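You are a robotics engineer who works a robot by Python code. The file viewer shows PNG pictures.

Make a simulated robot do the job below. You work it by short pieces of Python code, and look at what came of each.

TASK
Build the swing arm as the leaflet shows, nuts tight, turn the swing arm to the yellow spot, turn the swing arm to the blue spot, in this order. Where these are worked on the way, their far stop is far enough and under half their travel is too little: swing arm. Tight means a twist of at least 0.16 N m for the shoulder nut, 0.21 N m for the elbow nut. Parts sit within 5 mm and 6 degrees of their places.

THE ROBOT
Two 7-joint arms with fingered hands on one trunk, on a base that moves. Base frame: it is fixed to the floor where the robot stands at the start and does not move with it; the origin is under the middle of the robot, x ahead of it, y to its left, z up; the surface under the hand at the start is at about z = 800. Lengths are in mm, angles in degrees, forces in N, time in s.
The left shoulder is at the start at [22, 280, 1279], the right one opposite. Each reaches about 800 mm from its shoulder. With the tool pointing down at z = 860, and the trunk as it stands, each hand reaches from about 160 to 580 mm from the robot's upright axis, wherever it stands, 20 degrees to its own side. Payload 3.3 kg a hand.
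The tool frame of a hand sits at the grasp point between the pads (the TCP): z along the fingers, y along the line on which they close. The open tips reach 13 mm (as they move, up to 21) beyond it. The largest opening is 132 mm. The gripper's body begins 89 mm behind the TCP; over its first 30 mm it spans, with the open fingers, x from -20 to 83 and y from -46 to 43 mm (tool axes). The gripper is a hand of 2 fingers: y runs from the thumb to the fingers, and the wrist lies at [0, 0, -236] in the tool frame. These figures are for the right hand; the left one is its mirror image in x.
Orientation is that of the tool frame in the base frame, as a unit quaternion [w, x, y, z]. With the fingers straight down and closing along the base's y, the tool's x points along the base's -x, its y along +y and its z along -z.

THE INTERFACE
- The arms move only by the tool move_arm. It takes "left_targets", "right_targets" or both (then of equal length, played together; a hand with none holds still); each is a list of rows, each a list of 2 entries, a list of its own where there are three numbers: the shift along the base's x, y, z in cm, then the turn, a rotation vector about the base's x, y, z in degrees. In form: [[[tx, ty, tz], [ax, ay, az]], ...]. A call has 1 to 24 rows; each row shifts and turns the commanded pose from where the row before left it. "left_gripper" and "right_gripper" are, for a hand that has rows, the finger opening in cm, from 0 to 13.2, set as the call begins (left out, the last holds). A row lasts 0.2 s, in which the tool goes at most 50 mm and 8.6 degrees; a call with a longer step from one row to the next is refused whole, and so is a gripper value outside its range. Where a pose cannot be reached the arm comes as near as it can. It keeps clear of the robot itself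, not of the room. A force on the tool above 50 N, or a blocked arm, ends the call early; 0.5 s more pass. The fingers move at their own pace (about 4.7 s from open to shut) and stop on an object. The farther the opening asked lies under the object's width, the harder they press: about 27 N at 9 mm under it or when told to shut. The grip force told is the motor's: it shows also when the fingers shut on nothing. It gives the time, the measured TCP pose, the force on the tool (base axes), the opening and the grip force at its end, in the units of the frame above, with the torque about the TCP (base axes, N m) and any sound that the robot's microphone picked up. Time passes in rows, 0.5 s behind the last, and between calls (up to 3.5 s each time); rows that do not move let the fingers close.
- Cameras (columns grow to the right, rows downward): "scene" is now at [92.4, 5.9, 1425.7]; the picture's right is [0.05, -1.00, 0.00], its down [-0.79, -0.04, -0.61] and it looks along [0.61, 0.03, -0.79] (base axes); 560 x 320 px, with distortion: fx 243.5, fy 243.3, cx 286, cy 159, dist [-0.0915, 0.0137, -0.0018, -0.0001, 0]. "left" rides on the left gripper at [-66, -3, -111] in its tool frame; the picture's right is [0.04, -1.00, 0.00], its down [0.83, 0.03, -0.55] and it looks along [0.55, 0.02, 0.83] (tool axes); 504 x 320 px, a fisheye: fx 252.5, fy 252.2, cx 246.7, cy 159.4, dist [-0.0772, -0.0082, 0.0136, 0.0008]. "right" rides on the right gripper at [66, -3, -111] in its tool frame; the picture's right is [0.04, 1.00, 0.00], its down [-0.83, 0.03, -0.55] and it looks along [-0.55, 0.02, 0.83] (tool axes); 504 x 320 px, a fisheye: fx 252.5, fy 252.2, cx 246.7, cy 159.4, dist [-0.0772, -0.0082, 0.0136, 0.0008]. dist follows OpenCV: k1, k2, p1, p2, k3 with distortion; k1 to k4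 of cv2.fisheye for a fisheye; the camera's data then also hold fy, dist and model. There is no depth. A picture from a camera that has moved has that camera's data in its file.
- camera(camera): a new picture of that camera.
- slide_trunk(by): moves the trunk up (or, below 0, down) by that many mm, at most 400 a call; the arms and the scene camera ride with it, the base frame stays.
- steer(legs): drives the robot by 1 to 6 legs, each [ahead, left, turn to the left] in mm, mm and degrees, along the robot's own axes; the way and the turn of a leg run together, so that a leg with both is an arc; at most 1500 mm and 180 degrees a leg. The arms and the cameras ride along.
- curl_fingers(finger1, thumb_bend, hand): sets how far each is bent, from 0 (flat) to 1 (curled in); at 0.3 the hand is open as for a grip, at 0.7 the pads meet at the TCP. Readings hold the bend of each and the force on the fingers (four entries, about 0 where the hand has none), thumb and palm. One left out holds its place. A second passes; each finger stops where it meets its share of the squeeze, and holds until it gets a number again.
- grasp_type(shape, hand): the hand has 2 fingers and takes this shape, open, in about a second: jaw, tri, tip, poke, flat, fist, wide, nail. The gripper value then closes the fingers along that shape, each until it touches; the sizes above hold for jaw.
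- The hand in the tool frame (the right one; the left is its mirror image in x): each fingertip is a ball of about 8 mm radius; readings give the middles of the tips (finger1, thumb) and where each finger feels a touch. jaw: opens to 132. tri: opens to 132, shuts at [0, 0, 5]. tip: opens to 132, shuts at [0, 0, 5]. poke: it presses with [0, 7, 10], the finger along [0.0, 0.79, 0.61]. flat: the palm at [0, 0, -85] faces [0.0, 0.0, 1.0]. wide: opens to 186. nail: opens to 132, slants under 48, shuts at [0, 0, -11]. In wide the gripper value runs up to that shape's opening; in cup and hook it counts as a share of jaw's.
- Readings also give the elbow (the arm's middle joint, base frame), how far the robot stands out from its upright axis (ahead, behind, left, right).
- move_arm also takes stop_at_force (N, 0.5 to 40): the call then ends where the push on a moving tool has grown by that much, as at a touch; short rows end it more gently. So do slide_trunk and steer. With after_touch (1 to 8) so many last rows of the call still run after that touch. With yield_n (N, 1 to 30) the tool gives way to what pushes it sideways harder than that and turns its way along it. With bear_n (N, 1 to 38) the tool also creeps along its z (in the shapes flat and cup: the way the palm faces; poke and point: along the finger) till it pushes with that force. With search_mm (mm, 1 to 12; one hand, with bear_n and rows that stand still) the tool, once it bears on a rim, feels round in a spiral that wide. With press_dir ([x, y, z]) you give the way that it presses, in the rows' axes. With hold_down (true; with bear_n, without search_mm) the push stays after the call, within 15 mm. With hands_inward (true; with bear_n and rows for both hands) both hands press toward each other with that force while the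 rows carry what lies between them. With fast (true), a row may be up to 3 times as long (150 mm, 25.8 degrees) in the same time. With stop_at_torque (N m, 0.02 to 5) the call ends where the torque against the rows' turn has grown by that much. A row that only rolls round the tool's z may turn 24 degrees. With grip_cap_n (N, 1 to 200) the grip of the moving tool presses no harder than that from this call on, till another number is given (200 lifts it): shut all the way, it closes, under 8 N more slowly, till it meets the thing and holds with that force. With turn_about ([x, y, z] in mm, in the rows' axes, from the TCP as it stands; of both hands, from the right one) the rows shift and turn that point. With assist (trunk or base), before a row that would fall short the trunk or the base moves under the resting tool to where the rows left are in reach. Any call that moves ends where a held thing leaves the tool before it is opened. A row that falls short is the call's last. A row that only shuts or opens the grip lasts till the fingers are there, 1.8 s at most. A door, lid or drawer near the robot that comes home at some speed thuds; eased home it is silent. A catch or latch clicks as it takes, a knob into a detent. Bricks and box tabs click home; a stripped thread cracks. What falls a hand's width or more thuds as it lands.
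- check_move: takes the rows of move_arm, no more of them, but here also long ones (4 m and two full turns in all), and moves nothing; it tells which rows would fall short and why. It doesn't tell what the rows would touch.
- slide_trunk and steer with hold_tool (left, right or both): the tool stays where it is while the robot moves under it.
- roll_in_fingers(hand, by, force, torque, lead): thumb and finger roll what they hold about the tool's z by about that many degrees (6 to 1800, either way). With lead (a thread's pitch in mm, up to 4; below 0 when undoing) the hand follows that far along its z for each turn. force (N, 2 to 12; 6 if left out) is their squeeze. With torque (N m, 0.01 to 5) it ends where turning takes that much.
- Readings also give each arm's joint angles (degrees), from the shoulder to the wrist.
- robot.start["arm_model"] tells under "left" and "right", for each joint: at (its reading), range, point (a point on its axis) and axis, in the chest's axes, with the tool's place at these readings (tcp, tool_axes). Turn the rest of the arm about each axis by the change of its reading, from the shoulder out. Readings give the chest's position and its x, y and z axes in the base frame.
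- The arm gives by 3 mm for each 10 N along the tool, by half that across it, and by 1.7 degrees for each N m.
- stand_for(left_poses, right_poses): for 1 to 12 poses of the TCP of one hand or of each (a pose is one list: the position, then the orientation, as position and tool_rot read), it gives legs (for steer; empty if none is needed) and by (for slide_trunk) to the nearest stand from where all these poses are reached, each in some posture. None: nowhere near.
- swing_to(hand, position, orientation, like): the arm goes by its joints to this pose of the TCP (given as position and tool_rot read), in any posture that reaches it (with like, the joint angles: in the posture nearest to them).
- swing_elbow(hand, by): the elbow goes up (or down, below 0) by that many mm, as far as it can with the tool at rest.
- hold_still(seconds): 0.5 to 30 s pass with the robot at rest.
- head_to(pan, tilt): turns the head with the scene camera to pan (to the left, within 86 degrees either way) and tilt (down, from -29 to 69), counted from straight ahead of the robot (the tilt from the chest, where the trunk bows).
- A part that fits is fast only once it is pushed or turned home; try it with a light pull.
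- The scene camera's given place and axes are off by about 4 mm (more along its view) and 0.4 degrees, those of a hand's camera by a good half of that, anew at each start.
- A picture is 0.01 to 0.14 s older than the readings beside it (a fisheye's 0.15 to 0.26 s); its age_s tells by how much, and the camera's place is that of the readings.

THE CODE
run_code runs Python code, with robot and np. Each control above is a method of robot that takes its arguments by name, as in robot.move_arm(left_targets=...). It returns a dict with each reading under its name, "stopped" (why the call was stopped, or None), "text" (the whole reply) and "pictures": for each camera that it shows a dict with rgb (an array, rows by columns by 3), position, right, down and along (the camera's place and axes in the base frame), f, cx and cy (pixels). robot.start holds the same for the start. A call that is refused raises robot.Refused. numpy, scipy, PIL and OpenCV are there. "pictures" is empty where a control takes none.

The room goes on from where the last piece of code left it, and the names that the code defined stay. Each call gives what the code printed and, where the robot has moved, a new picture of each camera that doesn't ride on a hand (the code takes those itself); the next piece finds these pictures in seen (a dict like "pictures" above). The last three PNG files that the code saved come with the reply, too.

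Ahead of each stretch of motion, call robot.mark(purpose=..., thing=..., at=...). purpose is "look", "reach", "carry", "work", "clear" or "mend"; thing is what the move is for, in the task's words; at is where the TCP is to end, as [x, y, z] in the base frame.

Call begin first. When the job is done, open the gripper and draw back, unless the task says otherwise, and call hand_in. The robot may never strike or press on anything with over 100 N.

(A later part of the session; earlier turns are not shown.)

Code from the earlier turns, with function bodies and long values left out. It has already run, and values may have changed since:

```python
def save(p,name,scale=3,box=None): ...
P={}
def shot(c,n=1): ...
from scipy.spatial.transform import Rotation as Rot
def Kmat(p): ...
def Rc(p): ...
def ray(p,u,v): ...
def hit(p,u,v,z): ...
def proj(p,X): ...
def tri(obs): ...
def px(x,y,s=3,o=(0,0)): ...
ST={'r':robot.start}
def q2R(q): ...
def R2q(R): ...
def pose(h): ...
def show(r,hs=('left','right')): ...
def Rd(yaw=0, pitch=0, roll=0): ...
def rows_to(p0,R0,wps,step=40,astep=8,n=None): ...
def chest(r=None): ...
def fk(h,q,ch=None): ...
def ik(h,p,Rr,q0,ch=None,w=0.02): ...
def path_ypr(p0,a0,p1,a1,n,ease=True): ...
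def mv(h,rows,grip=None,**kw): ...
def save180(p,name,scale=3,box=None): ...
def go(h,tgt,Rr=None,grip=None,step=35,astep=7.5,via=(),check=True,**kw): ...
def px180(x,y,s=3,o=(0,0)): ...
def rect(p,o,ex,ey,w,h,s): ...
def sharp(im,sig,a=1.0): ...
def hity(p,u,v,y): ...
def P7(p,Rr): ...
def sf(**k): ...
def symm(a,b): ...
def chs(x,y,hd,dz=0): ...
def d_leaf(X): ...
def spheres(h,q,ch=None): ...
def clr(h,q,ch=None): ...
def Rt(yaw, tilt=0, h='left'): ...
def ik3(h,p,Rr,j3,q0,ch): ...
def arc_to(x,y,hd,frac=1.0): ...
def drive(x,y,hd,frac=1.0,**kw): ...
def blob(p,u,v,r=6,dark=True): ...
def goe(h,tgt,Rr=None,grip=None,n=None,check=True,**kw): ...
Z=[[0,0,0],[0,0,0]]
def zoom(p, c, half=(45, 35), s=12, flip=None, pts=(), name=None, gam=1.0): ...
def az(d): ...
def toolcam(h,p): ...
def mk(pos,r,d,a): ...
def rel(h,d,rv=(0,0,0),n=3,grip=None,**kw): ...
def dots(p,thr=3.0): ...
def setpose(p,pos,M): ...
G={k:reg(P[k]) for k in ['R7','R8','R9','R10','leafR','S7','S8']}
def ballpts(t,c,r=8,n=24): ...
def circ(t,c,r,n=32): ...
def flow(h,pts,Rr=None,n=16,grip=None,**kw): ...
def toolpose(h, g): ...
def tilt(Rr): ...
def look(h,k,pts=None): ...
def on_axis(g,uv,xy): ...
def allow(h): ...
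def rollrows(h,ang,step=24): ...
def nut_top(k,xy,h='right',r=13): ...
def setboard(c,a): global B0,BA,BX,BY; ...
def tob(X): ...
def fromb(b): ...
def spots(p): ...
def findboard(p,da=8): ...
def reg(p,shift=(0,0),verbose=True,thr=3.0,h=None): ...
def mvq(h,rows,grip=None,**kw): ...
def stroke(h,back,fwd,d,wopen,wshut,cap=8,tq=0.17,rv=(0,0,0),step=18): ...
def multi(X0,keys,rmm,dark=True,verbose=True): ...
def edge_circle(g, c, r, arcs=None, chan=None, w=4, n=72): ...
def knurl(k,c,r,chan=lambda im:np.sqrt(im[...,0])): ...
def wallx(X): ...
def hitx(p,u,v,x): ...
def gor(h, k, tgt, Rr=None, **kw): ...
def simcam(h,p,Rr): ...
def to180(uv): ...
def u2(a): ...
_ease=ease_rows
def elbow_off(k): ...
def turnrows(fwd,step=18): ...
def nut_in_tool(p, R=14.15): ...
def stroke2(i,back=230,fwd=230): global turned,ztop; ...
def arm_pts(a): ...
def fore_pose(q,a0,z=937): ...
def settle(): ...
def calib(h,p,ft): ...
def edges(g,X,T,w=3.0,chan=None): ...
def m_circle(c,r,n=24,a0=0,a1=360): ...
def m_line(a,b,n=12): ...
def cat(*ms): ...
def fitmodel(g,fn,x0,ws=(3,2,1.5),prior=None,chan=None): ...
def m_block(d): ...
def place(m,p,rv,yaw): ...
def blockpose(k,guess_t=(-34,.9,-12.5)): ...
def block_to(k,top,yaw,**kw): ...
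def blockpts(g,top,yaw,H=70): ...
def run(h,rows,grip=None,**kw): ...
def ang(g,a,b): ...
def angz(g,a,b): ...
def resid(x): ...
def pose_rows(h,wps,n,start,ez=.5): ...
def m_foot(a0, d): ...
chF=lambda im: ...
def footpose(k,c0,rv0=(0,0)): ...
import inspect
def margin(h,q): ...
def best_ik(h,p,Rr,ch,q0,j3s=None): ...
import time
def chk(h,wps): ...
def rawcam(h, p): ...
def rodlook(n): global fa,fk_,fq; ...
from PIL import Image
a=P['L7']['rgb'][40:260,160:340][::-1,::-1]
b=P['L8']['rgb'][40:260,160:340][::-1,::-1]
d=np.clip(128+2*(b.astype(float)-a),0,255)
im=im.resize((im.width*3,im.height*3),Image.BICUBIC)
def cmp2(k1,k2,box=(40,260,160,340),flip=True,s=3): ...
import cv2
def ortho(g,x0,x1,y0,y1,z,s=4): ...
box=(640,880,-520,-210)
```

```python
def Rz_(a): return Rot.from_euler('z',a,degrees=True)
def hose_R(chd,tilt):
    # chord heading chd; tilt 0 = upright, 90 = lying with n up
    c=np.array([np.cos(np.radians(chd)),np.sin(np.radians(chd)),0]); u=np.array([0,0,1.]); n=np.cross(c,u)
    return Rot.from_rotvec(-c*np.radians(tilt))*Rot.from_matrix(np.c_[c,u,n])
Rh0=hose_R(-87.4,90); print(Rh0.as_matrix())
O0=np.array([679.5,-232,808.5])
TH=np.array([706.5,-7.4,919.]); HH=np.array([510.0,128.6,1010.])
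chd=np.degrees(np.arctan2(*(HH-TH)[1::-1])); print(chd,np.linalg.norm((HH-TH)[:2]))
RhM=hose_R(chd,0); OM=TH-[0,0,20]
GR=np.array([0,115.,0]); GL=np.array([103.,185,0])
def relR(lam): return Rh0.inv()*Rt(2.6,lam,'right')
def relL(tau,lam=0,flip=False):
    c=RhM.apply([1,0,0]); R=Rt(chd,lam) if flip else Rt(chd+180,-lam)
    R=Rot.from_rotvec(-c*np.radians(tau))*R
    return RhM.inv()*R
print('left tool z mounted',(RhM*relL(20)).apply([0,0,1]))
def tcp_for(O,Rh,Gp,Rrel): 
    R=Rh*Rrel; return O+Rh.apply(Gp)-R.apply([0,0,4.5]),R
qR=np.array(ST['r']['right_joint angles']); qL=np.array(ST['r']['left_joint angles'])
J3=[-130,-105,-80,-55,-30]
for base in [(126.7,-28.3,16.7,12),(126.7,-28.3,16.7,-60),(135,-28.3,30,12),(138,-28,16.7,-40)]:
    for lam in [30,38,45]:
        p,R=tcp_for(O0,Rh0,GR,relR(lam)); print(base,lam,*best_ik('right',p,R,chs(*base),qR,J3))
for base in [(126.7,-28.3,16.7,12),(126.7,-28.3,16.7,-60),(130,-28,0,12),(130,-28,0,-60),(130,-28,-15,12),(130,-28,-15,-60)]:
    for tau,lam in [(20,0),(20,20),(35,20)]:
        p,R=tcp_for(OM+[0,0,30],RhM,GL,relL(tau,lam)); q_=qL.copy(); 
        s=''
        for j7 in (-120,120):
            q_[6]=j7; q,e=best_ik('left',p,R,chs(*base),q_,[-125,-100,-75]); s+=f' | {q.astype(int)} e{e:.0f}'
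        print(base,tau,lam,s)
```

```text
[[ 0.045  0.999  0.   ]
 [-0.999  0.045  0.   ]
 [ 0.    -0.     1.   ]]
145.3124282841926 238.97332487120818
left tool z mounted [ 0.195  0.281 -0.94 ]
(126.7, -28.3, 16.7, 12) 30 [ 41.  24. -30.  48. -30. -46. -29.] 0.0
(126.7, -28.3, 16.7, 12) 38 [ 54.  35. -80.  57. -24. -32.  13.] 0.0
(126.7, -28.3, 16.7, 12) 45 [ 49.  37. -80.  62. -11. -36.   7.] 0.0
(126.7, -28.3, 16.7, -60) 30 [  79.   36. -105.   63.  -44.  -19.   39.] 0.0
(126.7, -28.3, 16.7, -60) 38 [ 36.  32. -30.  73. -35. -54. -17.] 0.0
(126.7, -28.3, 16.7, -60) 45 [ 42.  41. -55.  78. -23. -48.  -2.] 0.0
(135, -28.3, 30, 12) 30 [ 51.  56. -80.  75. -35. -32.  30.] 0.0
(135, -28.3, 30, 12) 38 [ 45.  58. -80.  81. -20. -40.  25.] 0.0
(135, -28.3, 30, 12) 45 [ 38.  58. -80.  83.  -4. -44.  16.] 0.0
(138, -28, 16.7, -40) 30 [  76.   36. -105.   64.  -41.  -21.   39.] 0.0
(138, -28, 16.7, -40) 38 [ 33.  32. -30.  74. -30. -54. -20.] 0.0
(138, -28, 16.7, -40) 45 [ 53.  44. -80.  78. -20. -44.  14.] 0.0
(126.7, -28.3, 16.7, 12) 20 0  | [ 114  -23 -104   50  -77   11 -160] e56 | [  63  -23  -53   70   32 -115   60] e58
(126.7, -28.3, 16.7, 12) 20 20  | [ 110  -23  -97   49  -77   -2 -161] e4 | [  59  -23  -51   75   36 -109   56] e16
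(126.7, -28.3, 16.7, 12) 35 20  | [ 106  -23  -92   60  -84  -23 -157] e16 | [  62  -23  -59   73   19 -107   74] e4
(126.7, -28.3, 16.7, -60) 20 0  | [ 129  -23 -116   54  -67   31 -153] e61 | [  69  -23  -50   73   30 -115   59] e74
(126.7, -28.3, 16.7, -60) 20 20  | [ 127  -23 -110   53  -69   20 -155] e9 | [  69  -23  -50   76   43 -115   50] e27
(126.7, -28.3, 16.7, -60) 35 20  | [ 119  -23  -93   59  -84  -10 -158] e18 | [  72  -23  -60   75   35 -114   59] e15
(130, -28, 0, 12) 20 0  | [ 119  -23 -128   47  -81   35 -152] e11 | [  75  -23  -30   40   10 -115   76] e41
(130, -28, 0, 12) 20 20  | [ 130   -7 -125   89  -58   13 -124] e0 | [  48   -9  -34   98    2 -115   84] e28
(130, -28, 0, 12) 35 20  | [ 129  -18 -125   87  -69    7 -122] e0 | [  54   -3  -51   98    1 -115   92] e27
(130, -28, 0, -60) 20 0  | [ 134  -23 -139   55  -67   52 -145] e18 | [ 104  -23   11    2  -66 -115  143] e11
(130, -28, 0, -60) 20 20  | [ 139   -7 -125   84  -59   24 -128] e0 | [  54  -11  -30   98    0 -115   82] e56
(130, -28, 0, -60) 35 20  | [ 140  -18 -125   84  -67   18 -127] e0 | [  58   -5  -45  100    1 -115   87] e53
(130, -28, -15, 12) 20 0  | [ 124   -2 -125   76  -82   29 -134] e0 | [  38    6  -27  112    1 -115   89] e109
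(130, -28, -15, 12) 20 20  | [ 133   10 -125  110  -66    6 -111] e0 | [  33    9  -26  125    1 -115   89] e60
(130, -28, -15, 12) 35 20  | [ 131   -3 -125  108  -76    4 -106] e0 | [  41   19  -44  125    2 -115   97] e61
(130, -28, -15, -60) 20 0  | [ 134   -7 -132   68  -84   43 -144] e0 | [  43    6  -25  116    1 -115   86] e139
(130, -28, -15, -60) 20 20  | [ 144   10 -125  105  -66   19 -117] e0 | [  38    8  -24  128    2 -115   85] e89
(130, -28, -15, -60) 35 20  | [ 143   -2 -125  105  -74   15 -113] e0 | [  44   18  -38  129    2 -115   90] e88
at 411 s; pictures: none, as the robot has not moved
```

```python
LAM=35; TAU=20; LL=20
ch=chs(126.7,-28.3,16.7,12)
qR0=np.array([54,35,-80,57,-24,-32,13.]); qL0=np.array([100,20,-110,100,-50,0,0.])
res=[]; t=time.time()
for cd in [-75,-50,-25,0]:
  for tl in [20,45]:
    for gp in [(480,-60,1050),(560,-20,1060),(500,30,1080)]:
        Rh=hose_R(cd,tl); O=np.array(gp)-Rh.apply(GR)
        pR,RR=tcp_for(O,Rh,GR,relR(LAM)); pL,RL=tcp_for(O,Rh,GL,relL(TAU,LL))
        q1,e1=best_ik('right',pR,RR,ch,qR0,[-100,-70]); q2,e2=best_ik('left',pL,RL,ch,qL0,[-120,-90])
        print(cd,tl,gp,'R',q1.astype(int),int(e1),'L',q2.astype(int),int(e2),'Lz',RL.apply([0,0,1]).round(2),pL.round())
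print(time.time()-t)
```

```text
-75 20 (480, -60, 1050) R [  38   28  -71  144  -84 -115   56] 102 L [ 114  -23 -128   52   -4   70   46] 163 Lz [-0.67  0.17 -0.72] [ 533. -154. 1119.]
-75 20 (560, -20, 1060) R [  92    0 -147  119   -8 -115   63] 61 L [ 112  -23 -137   40    5   74   46] 180 Lz [-0.67  0.17 -0.72] [ 613. -114. 1129.]
-75 20 (500, 30, 1080) R [  94   -7 -142  123   -1 -115   51] 79 L [ 114  -23 -140   38   16   89   58] 135 Lz [-0.67  0.17 -0.72] [ 553.  -64. 1149.]
-75 45 (480, -60, 1050) R [  22   20  -55  144  -84 -115   42] 47 L [  99  -23 -128   35    8   84   58] 190 Lz [-0.91  0.11 -0.4 ] [ 559. -147. 1101.]
-75 45 (560, -20, 1060) R [  85   12 -129  129   -6 -115   43] 10 L [ 100  -23 -134   27    7   84   52] 217 Lz [-0.91  0.11 -0.4 ] [ 639. -107. 1111.]
-75 45 (500, 30, 1080) R [  83    7 -121  131   -1 -115   32] 36 L [ 101  -23 -135   25   10   99   54] 172 Lz [-0.91  0.11 -0.4 ] [ 579.  -57. 1131.]
-50 20 (480, -60, 1050) R [ -8  37 -70 120  53  17 -82] 0 L [ 107  -23 -132   39    4   75   71] 128 Lz [-0.68 -0.13 -0.72] [ 568. -123. 1119.]
-50 20 (560, -20, 1060) R [  8  33 -70 112  51   5 -73] 0 L [ 105  -23 -138   28    6   76   68] 154 Lz [-0.68 -0.13 -0.72] [ 648.  -83. 1129.]
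-50 20 (500, 30, 1080) R [  1  21 -70 117  48   5 -90] 0 L [ 107  -23 -140   25   10   92   71] 110 Lz [-0.68 -0.13 -0.72] [ 588.  -33. 1149.]
-50 45 (480, -60, 1050) R [-19  34 -54 144  40 -22 -98] 3 L [  92  -23 -126   23    4   86   69] 145 Lz [-0.87 -0.29 -0.4 ] [ 588. -106. 1101.]
-50 45 (560, -20, 1060) R [  37   39 -100  134   72  -39  -81] 0 L [  93  -23 -130   15    2   85   64] 181 Lz [-0.87 -0.29 -0.4 ] [ 668.  -66. 1111.]
-50 45 (500, 30, 1080) R [  66   18 -100  138  -66 -110   63] 0 L [  94  -23 -132   12    0  100   62] 140 Lz [-0.87 -0.29 -0.4 ] [ 608.  -16. 1131.]
-25 20 (480, -60, 1050) R [  25   55 -100  115   55   23  -53] 0 L [ 101  -23 -134   28    6   79   89] 84 Lz [-0.57 -0.4  -0.72] [ 586.  -80. 1119.]
-25 20 (560, -20, 1060) R [ 20  48 -70 106  32  21 -48] 0 L [ 100  -23 -138   18    3   78   84] 118 Lz [-0.57 -0.4  -0.72] [ 666.  -40. 1129.]
-25 20 (500, 30, 1080) R [  35   42 -100  115   51    7  -56] 0 L [ 101  -23 -139   12    1   95   81] 77 Lz [-0.57 -0.4  -0.72] [ 606.   10. 1149.]
-25 45 (480, -60, 1050) R [  38   69 -100  139   34  -10  -54] 0 L [  87  -23 -123   12    0   89   76] 91 Lz [-0.67 -0.63 -0.4 ] [ 597.  -56. 1101.]
-25 45 (560, -20, 1060) R [  55   61 -100  126   24  -13  -36] 0 L [  89  -18 -123   12    0   82   75] 133 Lz [-0.67 -0.63 -0.4 ] [ 677.  -16. 1111.]
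-25 45 (500, 30, 1080) R [  51   51 -100  136   31  -30  -49] 0 L [  90  -14 -124   12    0   97   74] 95 Lz [-0.67 -0.63 -0.4 ] [ 617.   34. 1131.]
0 20 (480, -60, 1050) R [  40   57 -100  101   40   45  -32] 0 L [  97  -23 -134   17    3   84  102] 31 Lz [-0.34 -0.6  -0.72] [ 585.  -33. 1119.]
0 20 (560, -20, 1060) R [ 34  47 -70  87  13  49 -34] 0 L [  96  -21 -136   12    0   80   97] 73 Lz [-0.34 -0.6  -0.72] [ 665.    7. 1129.]
0 20 (500, 30, 1080) R [  48   46 -100  101   35   32  -32] 0 L [  98  -17 -136   12    0   94   95] 35 Lz [-0.34 -0.6  -0.72] [ 605.   57. 1149.]
0 45 (480, -60, 1050) R [  58   72 -100  122    7   21  -36] 0 L [  84  -16 -119   12    0   89   84] 27 Lz [-0.34 -0.85 -0.4 ] [ 585.   -7. 1101.]
0 45 (560, -20, 1060) R [ 48  59 -70 105 -13  25 -33] 0 L [  86  -12 -118   12    0   81   84] 72 Lz [-0.34 -0.85 -0.4 ] [ 665.   33. 1111.]
0 45 (500, 30, 1080) R [  67   56 -100  120    5    7  -28] 0 L [  88   -7 -119   12    0   96   83] 36 Lz [-0.34 -0.85 -0.4 ] [ 605.   83. 1131.]
3.8895421028137207
at 411 s; pictures: none, as the robot has not moved
```

```python
for LL,TAU in [(10,20),(20,20)]:
 for cd in [15,35,55]:
  for tl in [15,35]:
    for gp in [(440,-60,1070),(480,-20,1080)]:
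        Rh=hose_R(cd,tl); O=np.array(gp)-Rh.apply(GR)
        pR,RR=tcp_for(O,Rh,GR,relR(LAM)); pL,RL=tcp_for(O,Rh,GL,relL(TAU,LL))
        q1,e1=best_ik('right',pR,RR,ch,qR0,[-100,-70]); q2,e2=best_ik('left',pL,RL,ch,qL0,[-120,-90])
        print(LL,cd,tl,gp,'R',q1.astype(int),int(e1),'L',q2.astype(int),int(e2),'Lz',RL.apply([0,0,1]).round(2),pL.round())
```

```text
10 15 15 (440, -60, 1070) R [  43   55 -100   97   37   59  -27] 0 L [ 118   -5 -120   69  -22   49  102] 0 Lz [-0.02 -0.59 -0.81] [ 535.  -13. 1141.]
10 15 15 (480, -20, 1080) R [ 33  47 -70  92   5  59 -37] 0 L [ 114   -8 -120   50  -33   61   87] 0 Lz [-0.02 -0.59 -0.81] [ 575.   27. 1151.]
10 15 35 (440, -60, 1070) R [  57   67 -100  114    7   42  -38] 0 L [ 93  14 -90  80 -41  33  75] 0 Lz [ 0.04 -0.82 -0.56] [ 529.    9. 1130.]
10 15 35 (480, -20, 1080) R [  63   59 -100  106    8   41  -31] 0 L [ 95  10 -90  61 -50  44  63] 0 Lz [ 0.04 -0.82 -0.56] [ 569.   49. 1140.]
10 35 15 (440, -60, 1070) R [  49   43 -100   78   43   80   -6] 0 L [106  10 -90  91 -55  17 107] 0 Lz [ 0.18 -0.56 -0.81] [ 513.   16. 1141.]
10 35 15 (480, -20, 1080) R [ 52  33 -72  63 -51  84 -72] 0 L [ 122    8 -120   84  -24   35  115] 0 Lz [ 0.18 -0.56 -0.81] [ 553.   56. 1151.]
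10 35 35 (440, -60, 1070) R [  67   55 -100   96   -9   64  -41] 0 L [ 93  29 -90 111 -35   3  98] 0 Lz [ 0.32 -0.76 -0.56] [ 500.   35. 1130.]
10 35 35 (480, -20, 1080) R [  70   46 -100   85   -5   67  -33] 0 L [ 94  30 -90 100 -36  14  92] 0 Lz [ 0.32 -0.76 -0.56] [ 540.   75. 1140.]
10 55 15 (440, -60, 1070) R [  61   30 -100   61  -16  103  -48] 0 L [110  15 -90 113 -56   0 139] 0 Lz [ 0.36 -0.47 -0.81] [ 483.   37. 1141.]
10 55 15 (480, -20, 1080) R [  64   17 -100   38  -19  113  -47] 0 L [ 129   14 -120  106  -27   13  138] 0 Lz [ 0.36 -0.47 -0.81] [ 523.   77. 1151.]
10 55 35 (440, -60, 1070) R [  78   32 -107   69  -53   88  -79] 0 L [ 119   24 -120  134  -15  -28  129] 0 Lz [ 0.56 -0.6  -0.56] [ 464.   50. 1130.]
10 55 35 (480, -20, 1080) R [  78   26 -110   59  -17   94  -45] 0 L [ 96  37 -90 125 -39 -17 116] 0 Lz [ 0.56 -0.6  -0.56] [ 504.   90. 1140.]
20 15 15 (440, -60, 1070) R [  43   55 -100   97   37   59  -27] 0 L [ 111  -14 -120   46  -32   69   90] 0 Lz [-0.19 -0.61 -0.77] [ 536.  -13. 1141.]
20 15 15 (480, -20, 1080) R [ 33  47 -70  92   5  59 -37] 0 L [ 103  -19 -135   18   -6   90  106] 0 Lz [-0.19 -0.61 -0.77] [ 576.   27. 1151.]
20 15 35 (440, -60, 1070) R [  57   67 -100  114    7   42  -38] 0 L [ 104    6 -120   67   -3   56   96] 0 Lz [-0.13 -0.83 -0.54] [ 530.    9. 1130.]
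20 15 35 (480, -20, 1080) R [  63   59 -100  106    8   41  -31] 0 L [ 100    2 -120   47   -6   71   92] 0 Lz [-0.13 -0.83 -0.54] [ 570.   49. 1140.]
20 35 15 (440, -60, 1070) R [  49   43 -100   78   43   80   -6] 0 L [104   8 -90  79 -56  31  97] 0 Lz [ 0.03 -0.64 -0.77] [ 514.   17. 1141.]
20 35 15 (480, -20, 1080) R [ 52  33 -72  63 -51  84 -72] 0 L [ 117    6 -120   71  -24   50  110] 0 Lz [ 0.03 -0.64 -0.77] [ 554.   57. 1151.]
20 35 35 (440, -60, 1070) R [  67   55 -100   96   -9   64  -41] 0 L [ 92  27 -90 100 -35  20  92] 0 Lz [ 0.16 -0.83 -0.54] [ 501.   36. 1130.]
20 35 35 (480, -20, 1080) R [  70   46 -100   85   -5   67  -33] 0 L [ 93  26 -90  87 -38  31  85] 0 Lz [ 0.16 -0.83 -0.54] [ 541.   76. 1140.]
20 55 15 (440, -60, 1070) R [  61   30 -100   61  -16  103  -48] 0 L [106  20 -90 108 -50   9 129] 0 Lz [ 0.25 -0.59 -0.77] [ 483.   37. 1141.]
20 55 15 (480, -20, 1080) R [  64   17 -100   38  -19  113  -47] 0 L [106  21 -90  96 -53  17 118] 0 Lz [ 0.25 -0.59 -0.77] [ 523.   77. 1151.]
20 55 35 (440, -60, 1070) R [  78   32 -107   69  -53   88  -79] 0 L [ 92  36 -90 127 -34 -13 113] 0 Lz [ 0.43 -0.72 -0.54] [ 464.   51. 1130.]
20 55 35 (480, -20, 1080) R [  78   26 -110   59  -17   94  -45] 0 L [ 93  39 -90 117 -33  -1 107] 0 Lz [ 0.43 -0.72 -0.54] [ 504.   91. 1140.]
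at 411 s; pictures: none, as the robot has not moved
```

```python
LAM=35; TAU=20; LL=17
robot.mark(purpose='clear',thing='rod',at=[463.,135.,1070.])
r=mvq('right',[Z],36)
pG,RG=tcp_for(O0,Rh0,GR,relR(LAM)); pre=pG+np.array([-14,-0.6,34]); print(pG,pre)
from scipy.interpolate import PchipInterpolator
from scipy.spatial.transform import Slerp
def path_rows(h,wps,n,ez=0.5,start=None):
    # wps: list of (pos, Rotation); smooth path, equal weights for shift and turn
    p0,R0=pose(h) if start is None else start
    Ps=np.array([p0]+[np.array(w[0],float) for w in wps]); Rs=[R0]+[w[1] for w in wps]
    D=np.maximum(np.linalg.norm(np.diff(Ps,axis=0),axis=1),[5.5*np.degrees((Rs[i+1]*Rs[i].inv()).magnitude()) for i in range(len(wps))])
    s=np.r_[0,np.cumsum(D)]; s/=s[-1]
    u=np.linspace(0,1,n+1); u=(1-ez)*u+ez*(3*u**2-2*u**3); u=np.clip(u,0,1)
    X=PchipInterpolator(s,Ps)(u)
    Qs=np.array([r_.as_quat() for r_ in Rs])
    for i in range(1,len(Qs)):
        if Qs[i]@Qs[i-1]<0: Qs[i]*=-1
    Qi=PchipInterpolator(s,Qs)(u); Ri=Rot.from_quat(Qi)
    rows=[[[float(v) for v in (X[i+1]-X[i])/10],[float(v) for v in np.degrees((Ri[i+1]*Ri[i].inv()).as_rotvec())]] for i in range(n)]
    A=np.array(rows); print(h,'max step mm/deg',(np.linalg.norm(A[:,0],axis=1).max()*10).round(1),np.linalg.norm(A[:,1],axis=1).max().round(1))
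    return rows
p0,R0=pose('right')
rows=path_rows('right',[(p0+[0,-6,40],R0),((540,20,1075),Rt(55,21,'right')),((700,-175,960),Rt(18,31,'right')),(pre,RG)],22)
robot.mark(purpose='reach',thing='hose',at=[float(v) for v in pG])
r=run('right',rows,34)
settle()
tp,tR=look('right','W1'); save(G['W1'],'W1.png',3)
P['s8']=shot('scene',5); G['s8']=reg(P['s8']); save(G['s8'],'s8.png',3)
```

```text
[ 791.803 -226.9    812.186] [ 777.803 -227.5    846.186]
right max step mm/deg 36.8 6.5
t 417.2 stopped: None {"right joints allow a turn about the tool's z of": [300.0, -240.0]}
   right [777.7, -228.8, 844.7] [0.297, -0.022, 0.955, 0.008] F [0.7, -0.1, 0.5] T [-0.03, -0.01, 0.0] w 34.0 g 0.1 q [80.1, 35.2, -122.2, 70.8, -29.2, -23.9, 49.3]
   leaflet clearance 442 elbow [503.8, -361.9, 1229.7]
reg n 4 res 0.01 dpos [ 0.6 -0.7  0.2] drot [0.11 0.   0.18]
W1 tool [ 779.1 -229.8  845.2] tilt [32.61  1.76] yaw 2.74
reg n 77 res 0.1 dpos [1.6 1.6 3.8] drot [ 0.51  0.24 -0.01]
at 418 s; pictures: scene, W1.png, s8.png
```

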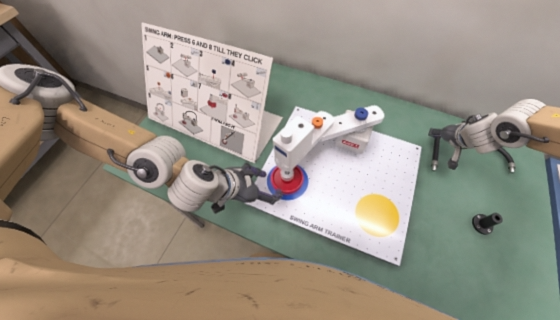

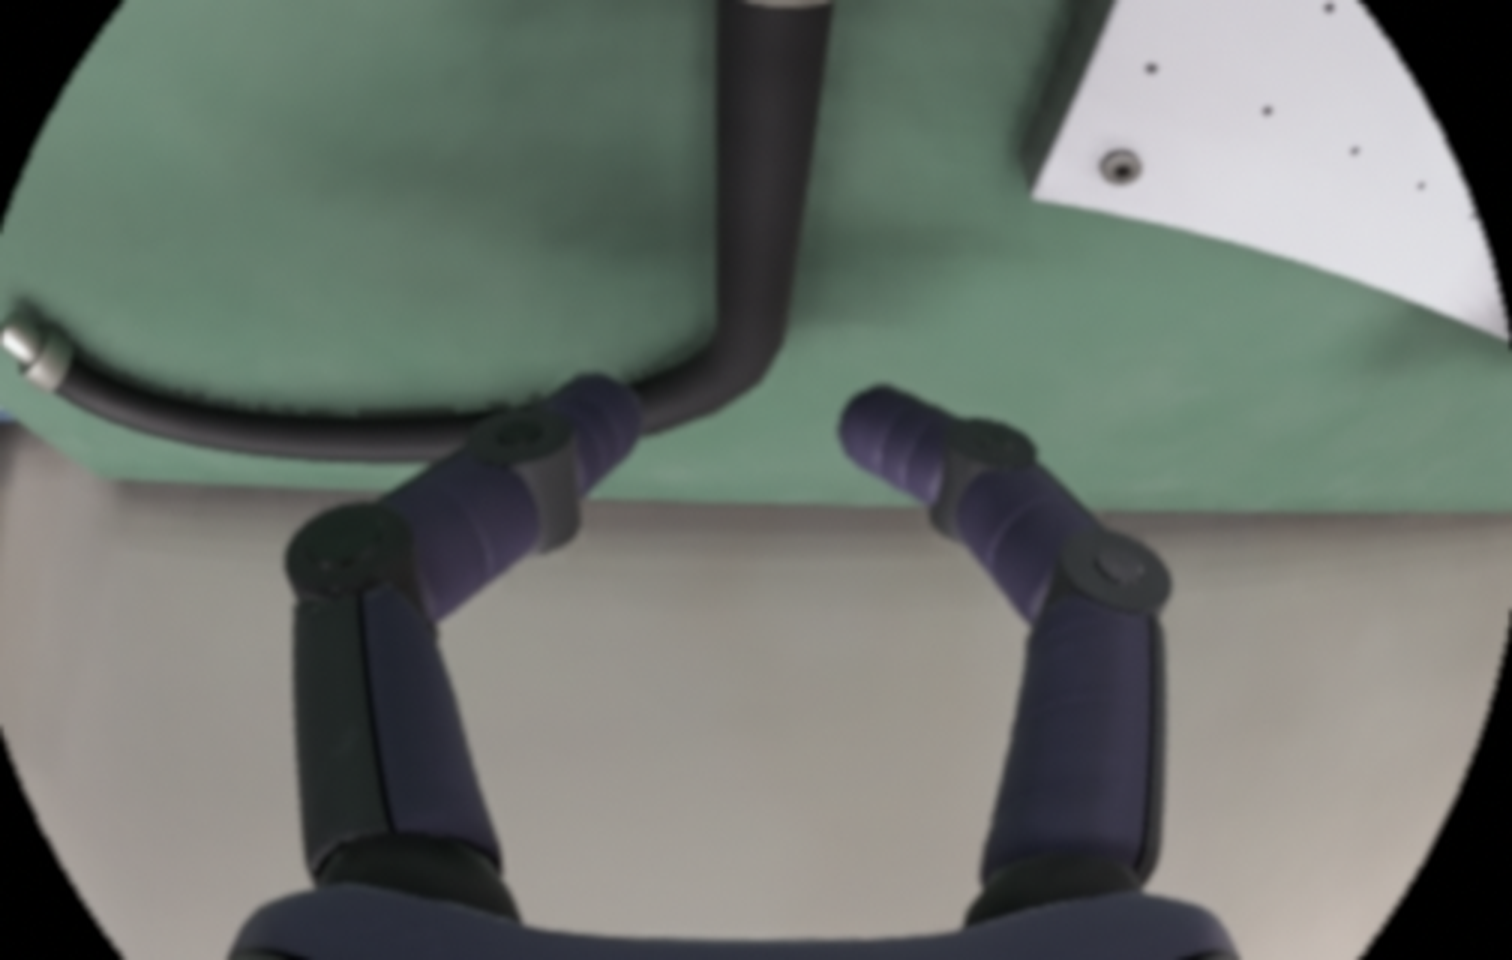

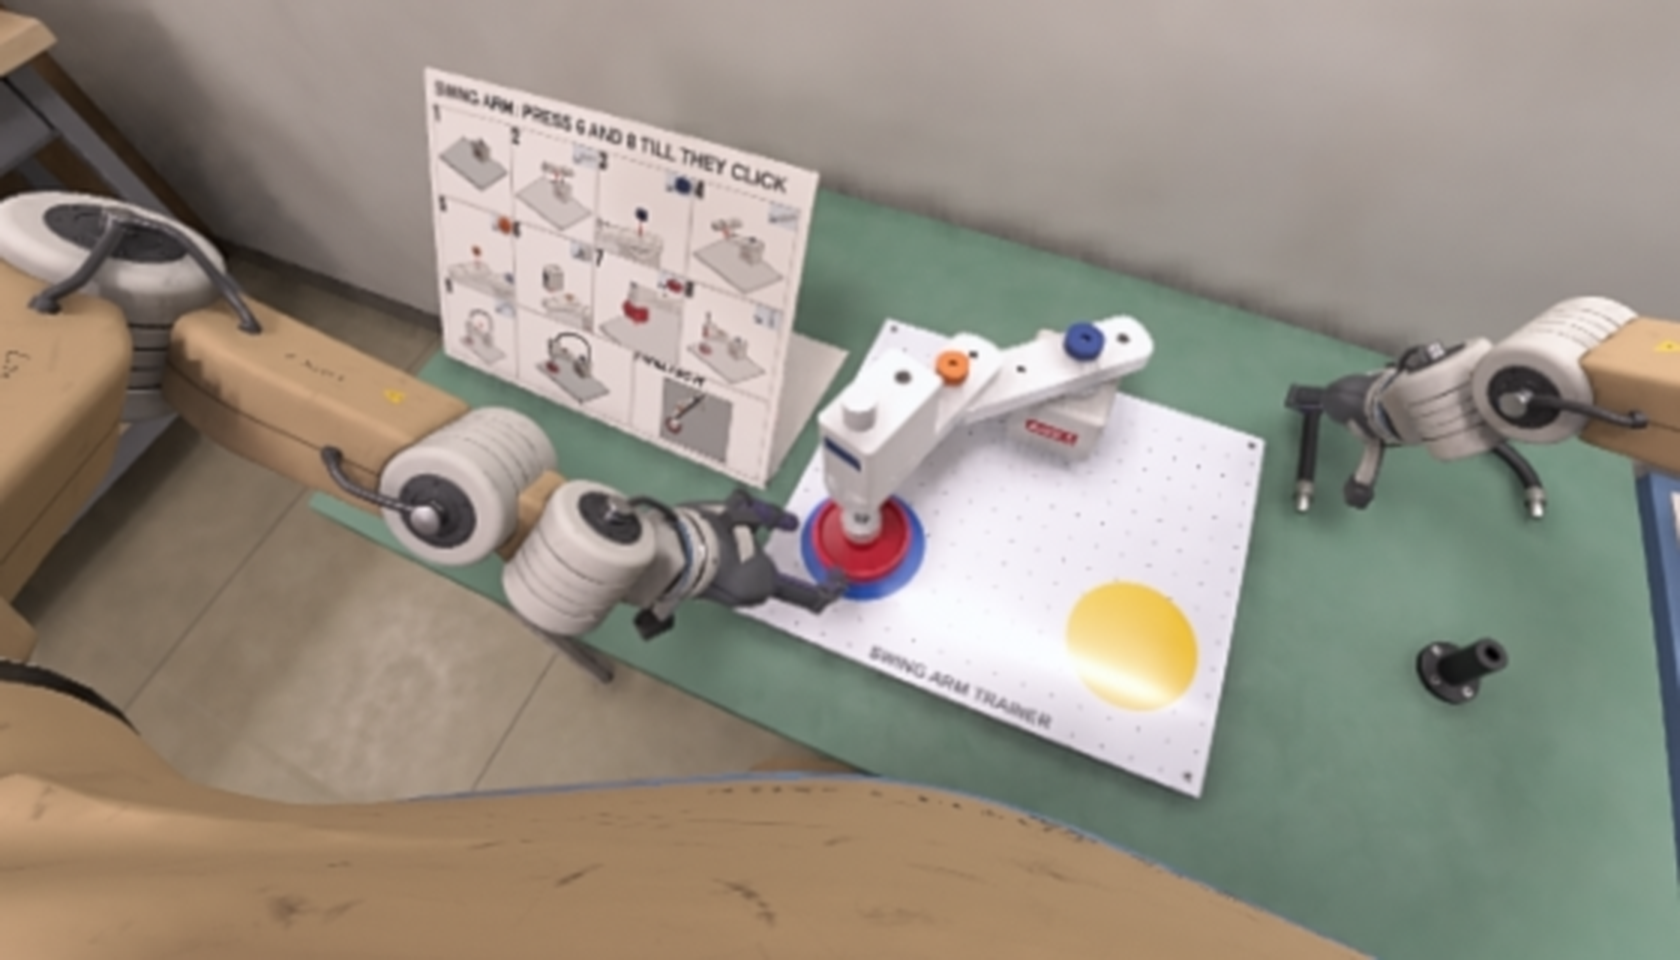

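```python
g=G['W1']
for (a,b,v) in [(717,826,30),(716,808,170),(716,790,300)]:
    A,B_=hit(g,*px(a,v),808.5),hit(g,*px(b,v),808.5); print(((A+B_)/2).round(1),np.linalg.norm(A-B_).round(1))
def hose_pts(n=24):
    t=np.linspace(0,np.pi,n)
    arch=np.c_[119.3*(1-np.cos(t)),129+57*np.sin(t),0*t]
    return np.vstack([np.c_[np.zeros(7),np.linspace(0,120,7),np.zeros(7)],arch,[[238.6,111,0],[238.6,91,0]]])
HP=hose_pts()
def overlay(g,X,name,s=3,col=(255,0,0),flip=False):
    from PIL import ImageDraw
    im=Image.fromarray(np.clip(g['rgb'],0,255).astype(np.uint8)); im=im.resize((im.width*s,im.height*s),Image.BICUBIC); d=ImageDraw.Draw(im)
    for u,v in proj(g,X):
        x,y=(u+.5)*s-.5,(v+.5)*s-.5; d.ellipse([x-2,y-2,x+2,y+2],fill=col)
    if flip: im=im.rotate(180)
    im.save(name)
overlay(g,O0+Rh0.apply(HP),'ov1.png'); overlay(G['a2'],O0+Rh0.apply(HP),'ov2.png')
```

```text
[ 720.8 -230.3  808.5] 15.2
[ 750.8 -228.6  808.5] 15.3
[ 789.6 -226.5  808.5] 15.3
at 418 s; pictures: ov1.png, ov2.png
```

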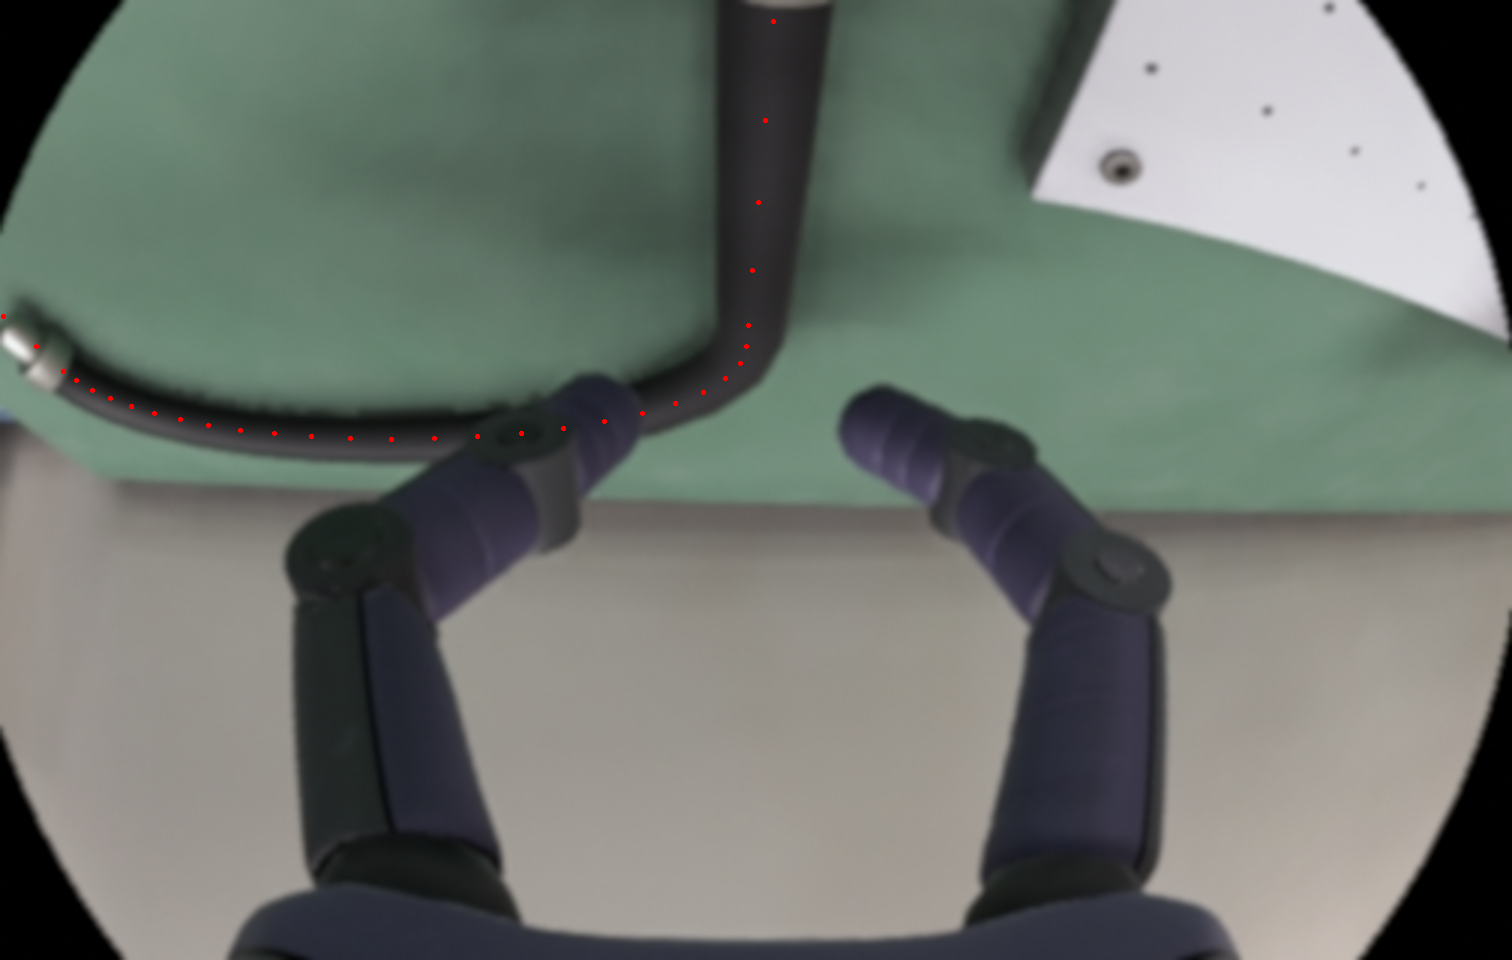

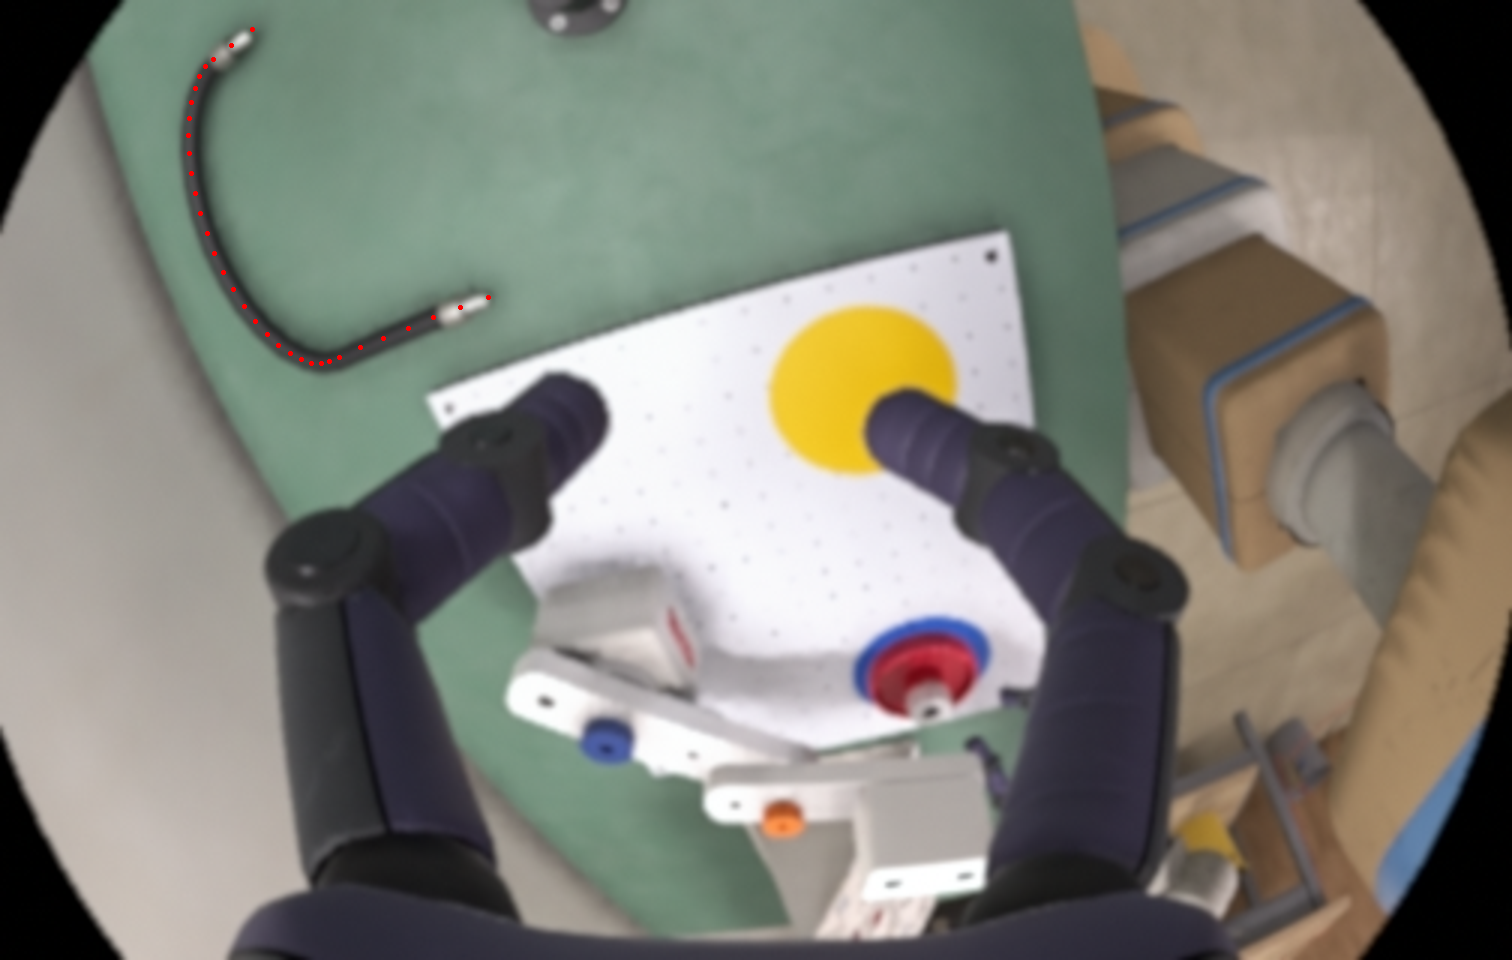

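```python
d=np.array([792,-226.2,817.])-tp
rows=_ease(d,np.zeros(3),7)+[[[0,0,-0.1],[0,0,0]]]*7
r=mv('right',rows,28,stop_at_force=3)
settle(); show(ST['r'],('right',))
P['W2']=shot('right',5); save(P['W2'],'W2.png',3)
print(ST['r']['right_fingertips'],ST['r']['right_finger forces'])
```

```text
t 421.0 stopped: stopped in row 13 (right hand): the force on the tool changed by as much as was asked; the commanded pose now lies on the row's line, as far along as the tool got {"right joints allow a turn about the tool's z of": [320.0, -230.0], 'stopped in row 13 (right hand)': "the force on the tool changed by as much as was asked; the commanded pose now lies on the row's line, as far along as the tool got"}
   right [792.1, -225.2, 815.5] [0.297, -0.022, 0.954, 0.008] F [0.3, -0.3, -0.1] T [-0.02, 0.06, -0.01] w 27.8 g 0.0 q [74.4, 29.9, -121.8, 58.2, -25.1, -18.9, 46.6]
t 421.5 stopped: None {'left_mean force': [-0.1, 0.07, 0.07], 'right_mean force': [-0.11, -0.42, -0.26]}
   right [792.2, -225.3, 815.5] [0.298, -0.021, 0.954, 0.007] F [0.3, -0.4, 0.4] T [-0.03, 0.01, 0.0] w 27.9 g 0.0 q [74.4, 29.9, -121.8, 58.2, -25.1, -18.9, 46.6]
[[0.3, 22.2, 4.8], [-0.1, -23.3, 5.3]] [0.0, 0.0, 0.1, 0.0, 0.0, 0.1]
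at 421 s; pictures: scene, W2.png
```

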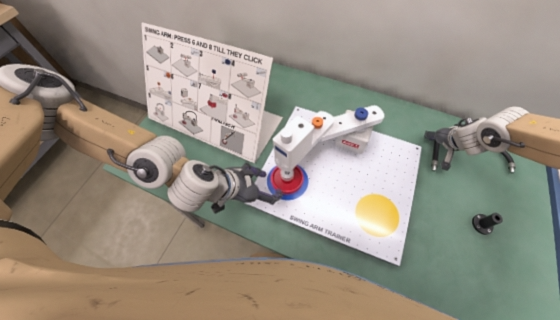

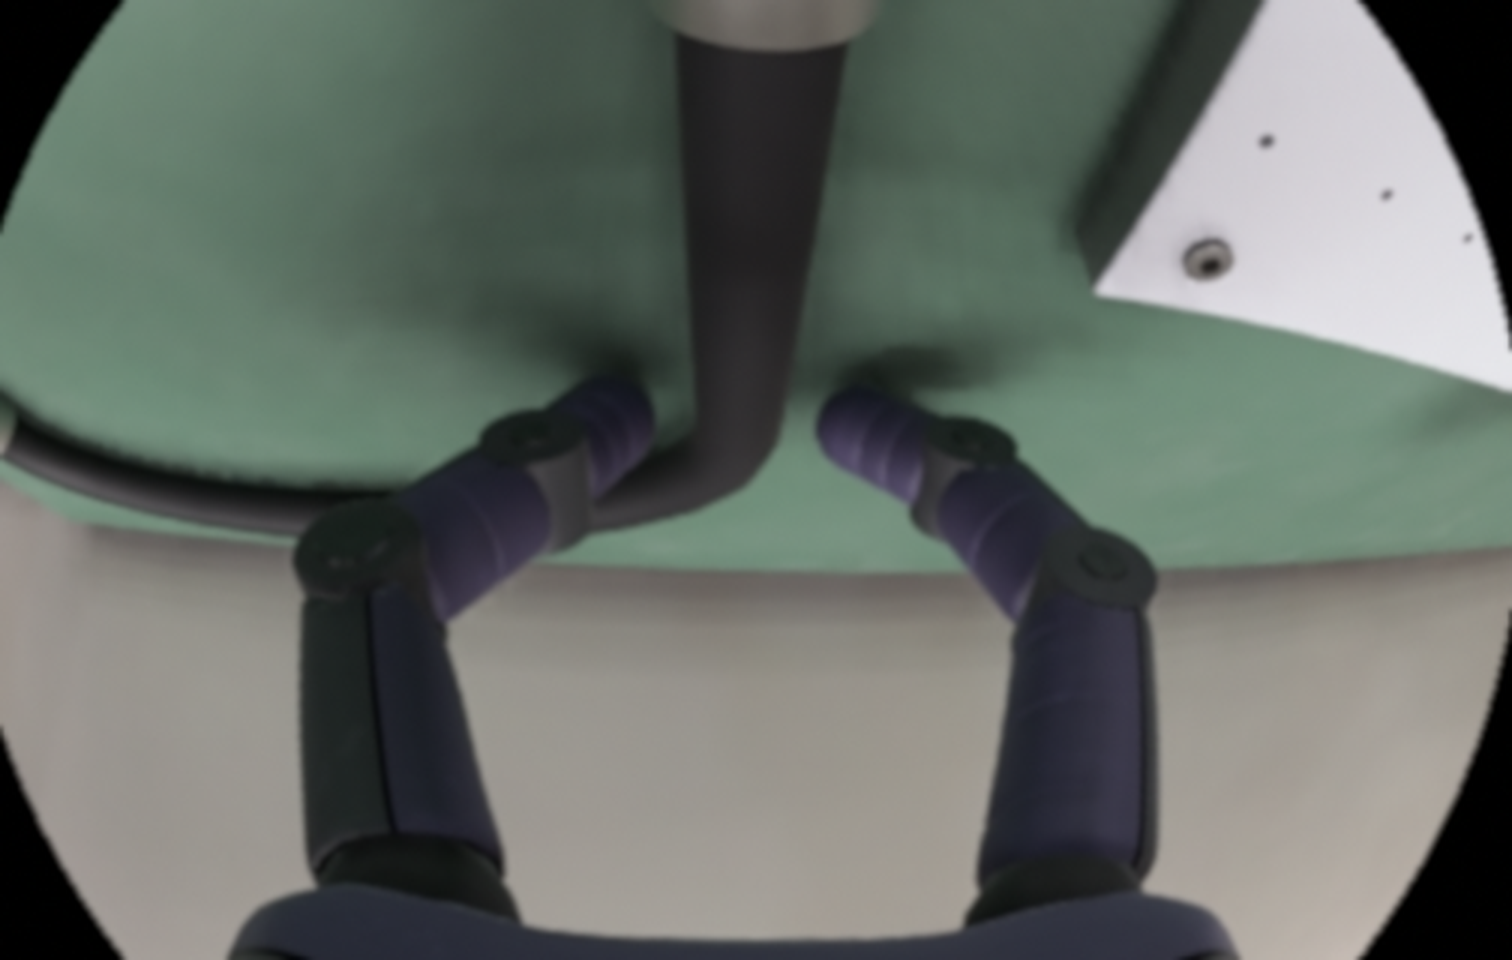

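```python
pp,R2=pose('right'); c=dict(simcam('right',pp,R2)); c['rgb']=P['W2']['rgb']
# tie this picture to the last one by the board's screw and dots
from scipy.optimize import least_squares
f1=[(1120,166),(1151,68),(1267,110),(1355,150),(1421,185),(1033,197)]; f2=[(1207,259),(1266,141),(1386,194),(1468,238),None,(1095,293)]
X1=np.array([hit(G['W1'],*px(*a),812) for a,b in zip(f1,f2) if b]); U2=np.array([px(*b) for b in f2 if b])
def fres(d):
    cc=dict(c); cc['position']=np.array(c['position'])+d; return (proj(cc,X1)-U2).ravel()
s=least_squares(fres,np.zeros(3)); print(s.x,np.abs(s.fun).max()); c['position']=np.array(c['position'])+s.x
print('balls',pp+s.x+R2.apply([0,-0.5,5]))
for z in [807,809,811,813]:
    w1=np.linalg.norm(hit(G['W1'],*px(717,30),z)-hit(G['W1'],*px(826,30),z)); w2=np.linalg.norm(hit(c,*px(677,60),z)-hit(c,*px(845,60),z)); w3=np.linalg.norm(hit(c,*px(693,350),z)-hit(c,*px(793,350),z))
    print(z,w1.round(2),w2.round(2),w3.round(2),hit(c,*px(740,410),z).round(1))
```

```text
[ 0.313 -1.78  -1.04 ] 0.2883337216901509
balls [ 795.379 -227.45   810.349]
807 15.44 16.5 15.63 [ 796.6 -226.4  807. ]
809 15.11 15.97 15.13 [ 792.7 -226.6  809. ]
811 14.77 15.44 14.62 [ 788.8 -226.9  811. ]
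813 14.44 14.91 14.12 [ 784.9 -227.1  813. ]
at 421 s; pictures: none, as the robot has not moved
```

```python
r=mv('right',[Z,Z],0,grip_cap_n=200)
print(r['right_fingertips'],r['right_finger forces'])
P['W3']=shot('right',3)
robot.mark(purpose='carry',thing='hose',at=[450.,-55.,1070.])
r=rel('right',(-12,0,55),n=7)
settle(); show(ST['r'],('right',)); print(ST['r']['right_fingertips'])
P['W4']=shot('right',5); save(P['W4'],'W4.png',3)
P['s9']=shot('scene',5); G['s9']=reg(P['s9']); fa=zoom(G['s9'],(475,140),(70,45),9,name='s9z.png')
```

```text
t 423.5 stopped: None {'left_mean force': [0.14, -0.19, -0.03], 'right_mean force': [-0.06, 0.17, 0.08], 'right_touch': [[1.3, 7.4, 6.2], [0.9, -7.9, 5.0]], "right joints allow a turn about the tool's z of": [320.0, -240.0]}
   right [790.9, -226.1, 816.0] [0.298, -0.021, 0.954, 0.007] F [-0.1, -0.1, 0.1] T [-0.04, 0.03, 0.0] w 12.1 g 12.0 q [74.4, 29.8, -121.8, 58.4, -25.3, -19.1, 46.7]
[[0.3, 13.4, 4.8], [0.4, -13.9, 4.4]] [10.1, 0.1, 0.0, 0.0, 10.7, 0.0]
t 425.4 stopped: None {'right_touch': [[0.7, 8.2, 4.6], [0.5, -8.5, 5.1]], "right joints allow a turn about the tool's z of": [310.0, -240.0]}
   right [779.7, -226.1, 870.6] [0.298, -0.022, 0.954, 0.008] F [0.0, 0.2, -0.5] T [0.05, -0.01, 0.0] w 12.9 g 23.8 q [82.7, 37.2, -118.9, 74.8, -33.9, -25.2, 49.3]
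t 425.9 stopped: None {'left_mean force': [-0.59, -0.01, 0.24], 'right_mean force': [-0.42, 0.41, -1.18], 'right_touch': [[1.2, 6.6, 6.0], [1.9, -8.1, 4.7]]}
   right [779.7, -226.1, 870.3] [0.297, -0.022, 0.954, 0.008] F [-1.4, -0.2, -0.2] T [0.04, 0.04, -0.04] w 12.2 g 27.3 q [82.7, 37.2, -118.9, 74.7, -33.9, -25.1, 49.3]
[[-0.4, 11.9, 3.8], [-0.2, -12.7, 3.9]]
reg n 79 res 0.11 dpos [1.2 1.4 3.6] drot [0.52 0.2  0.01]
at 426 s; pictures: scene, W4.png, s9z.png
```

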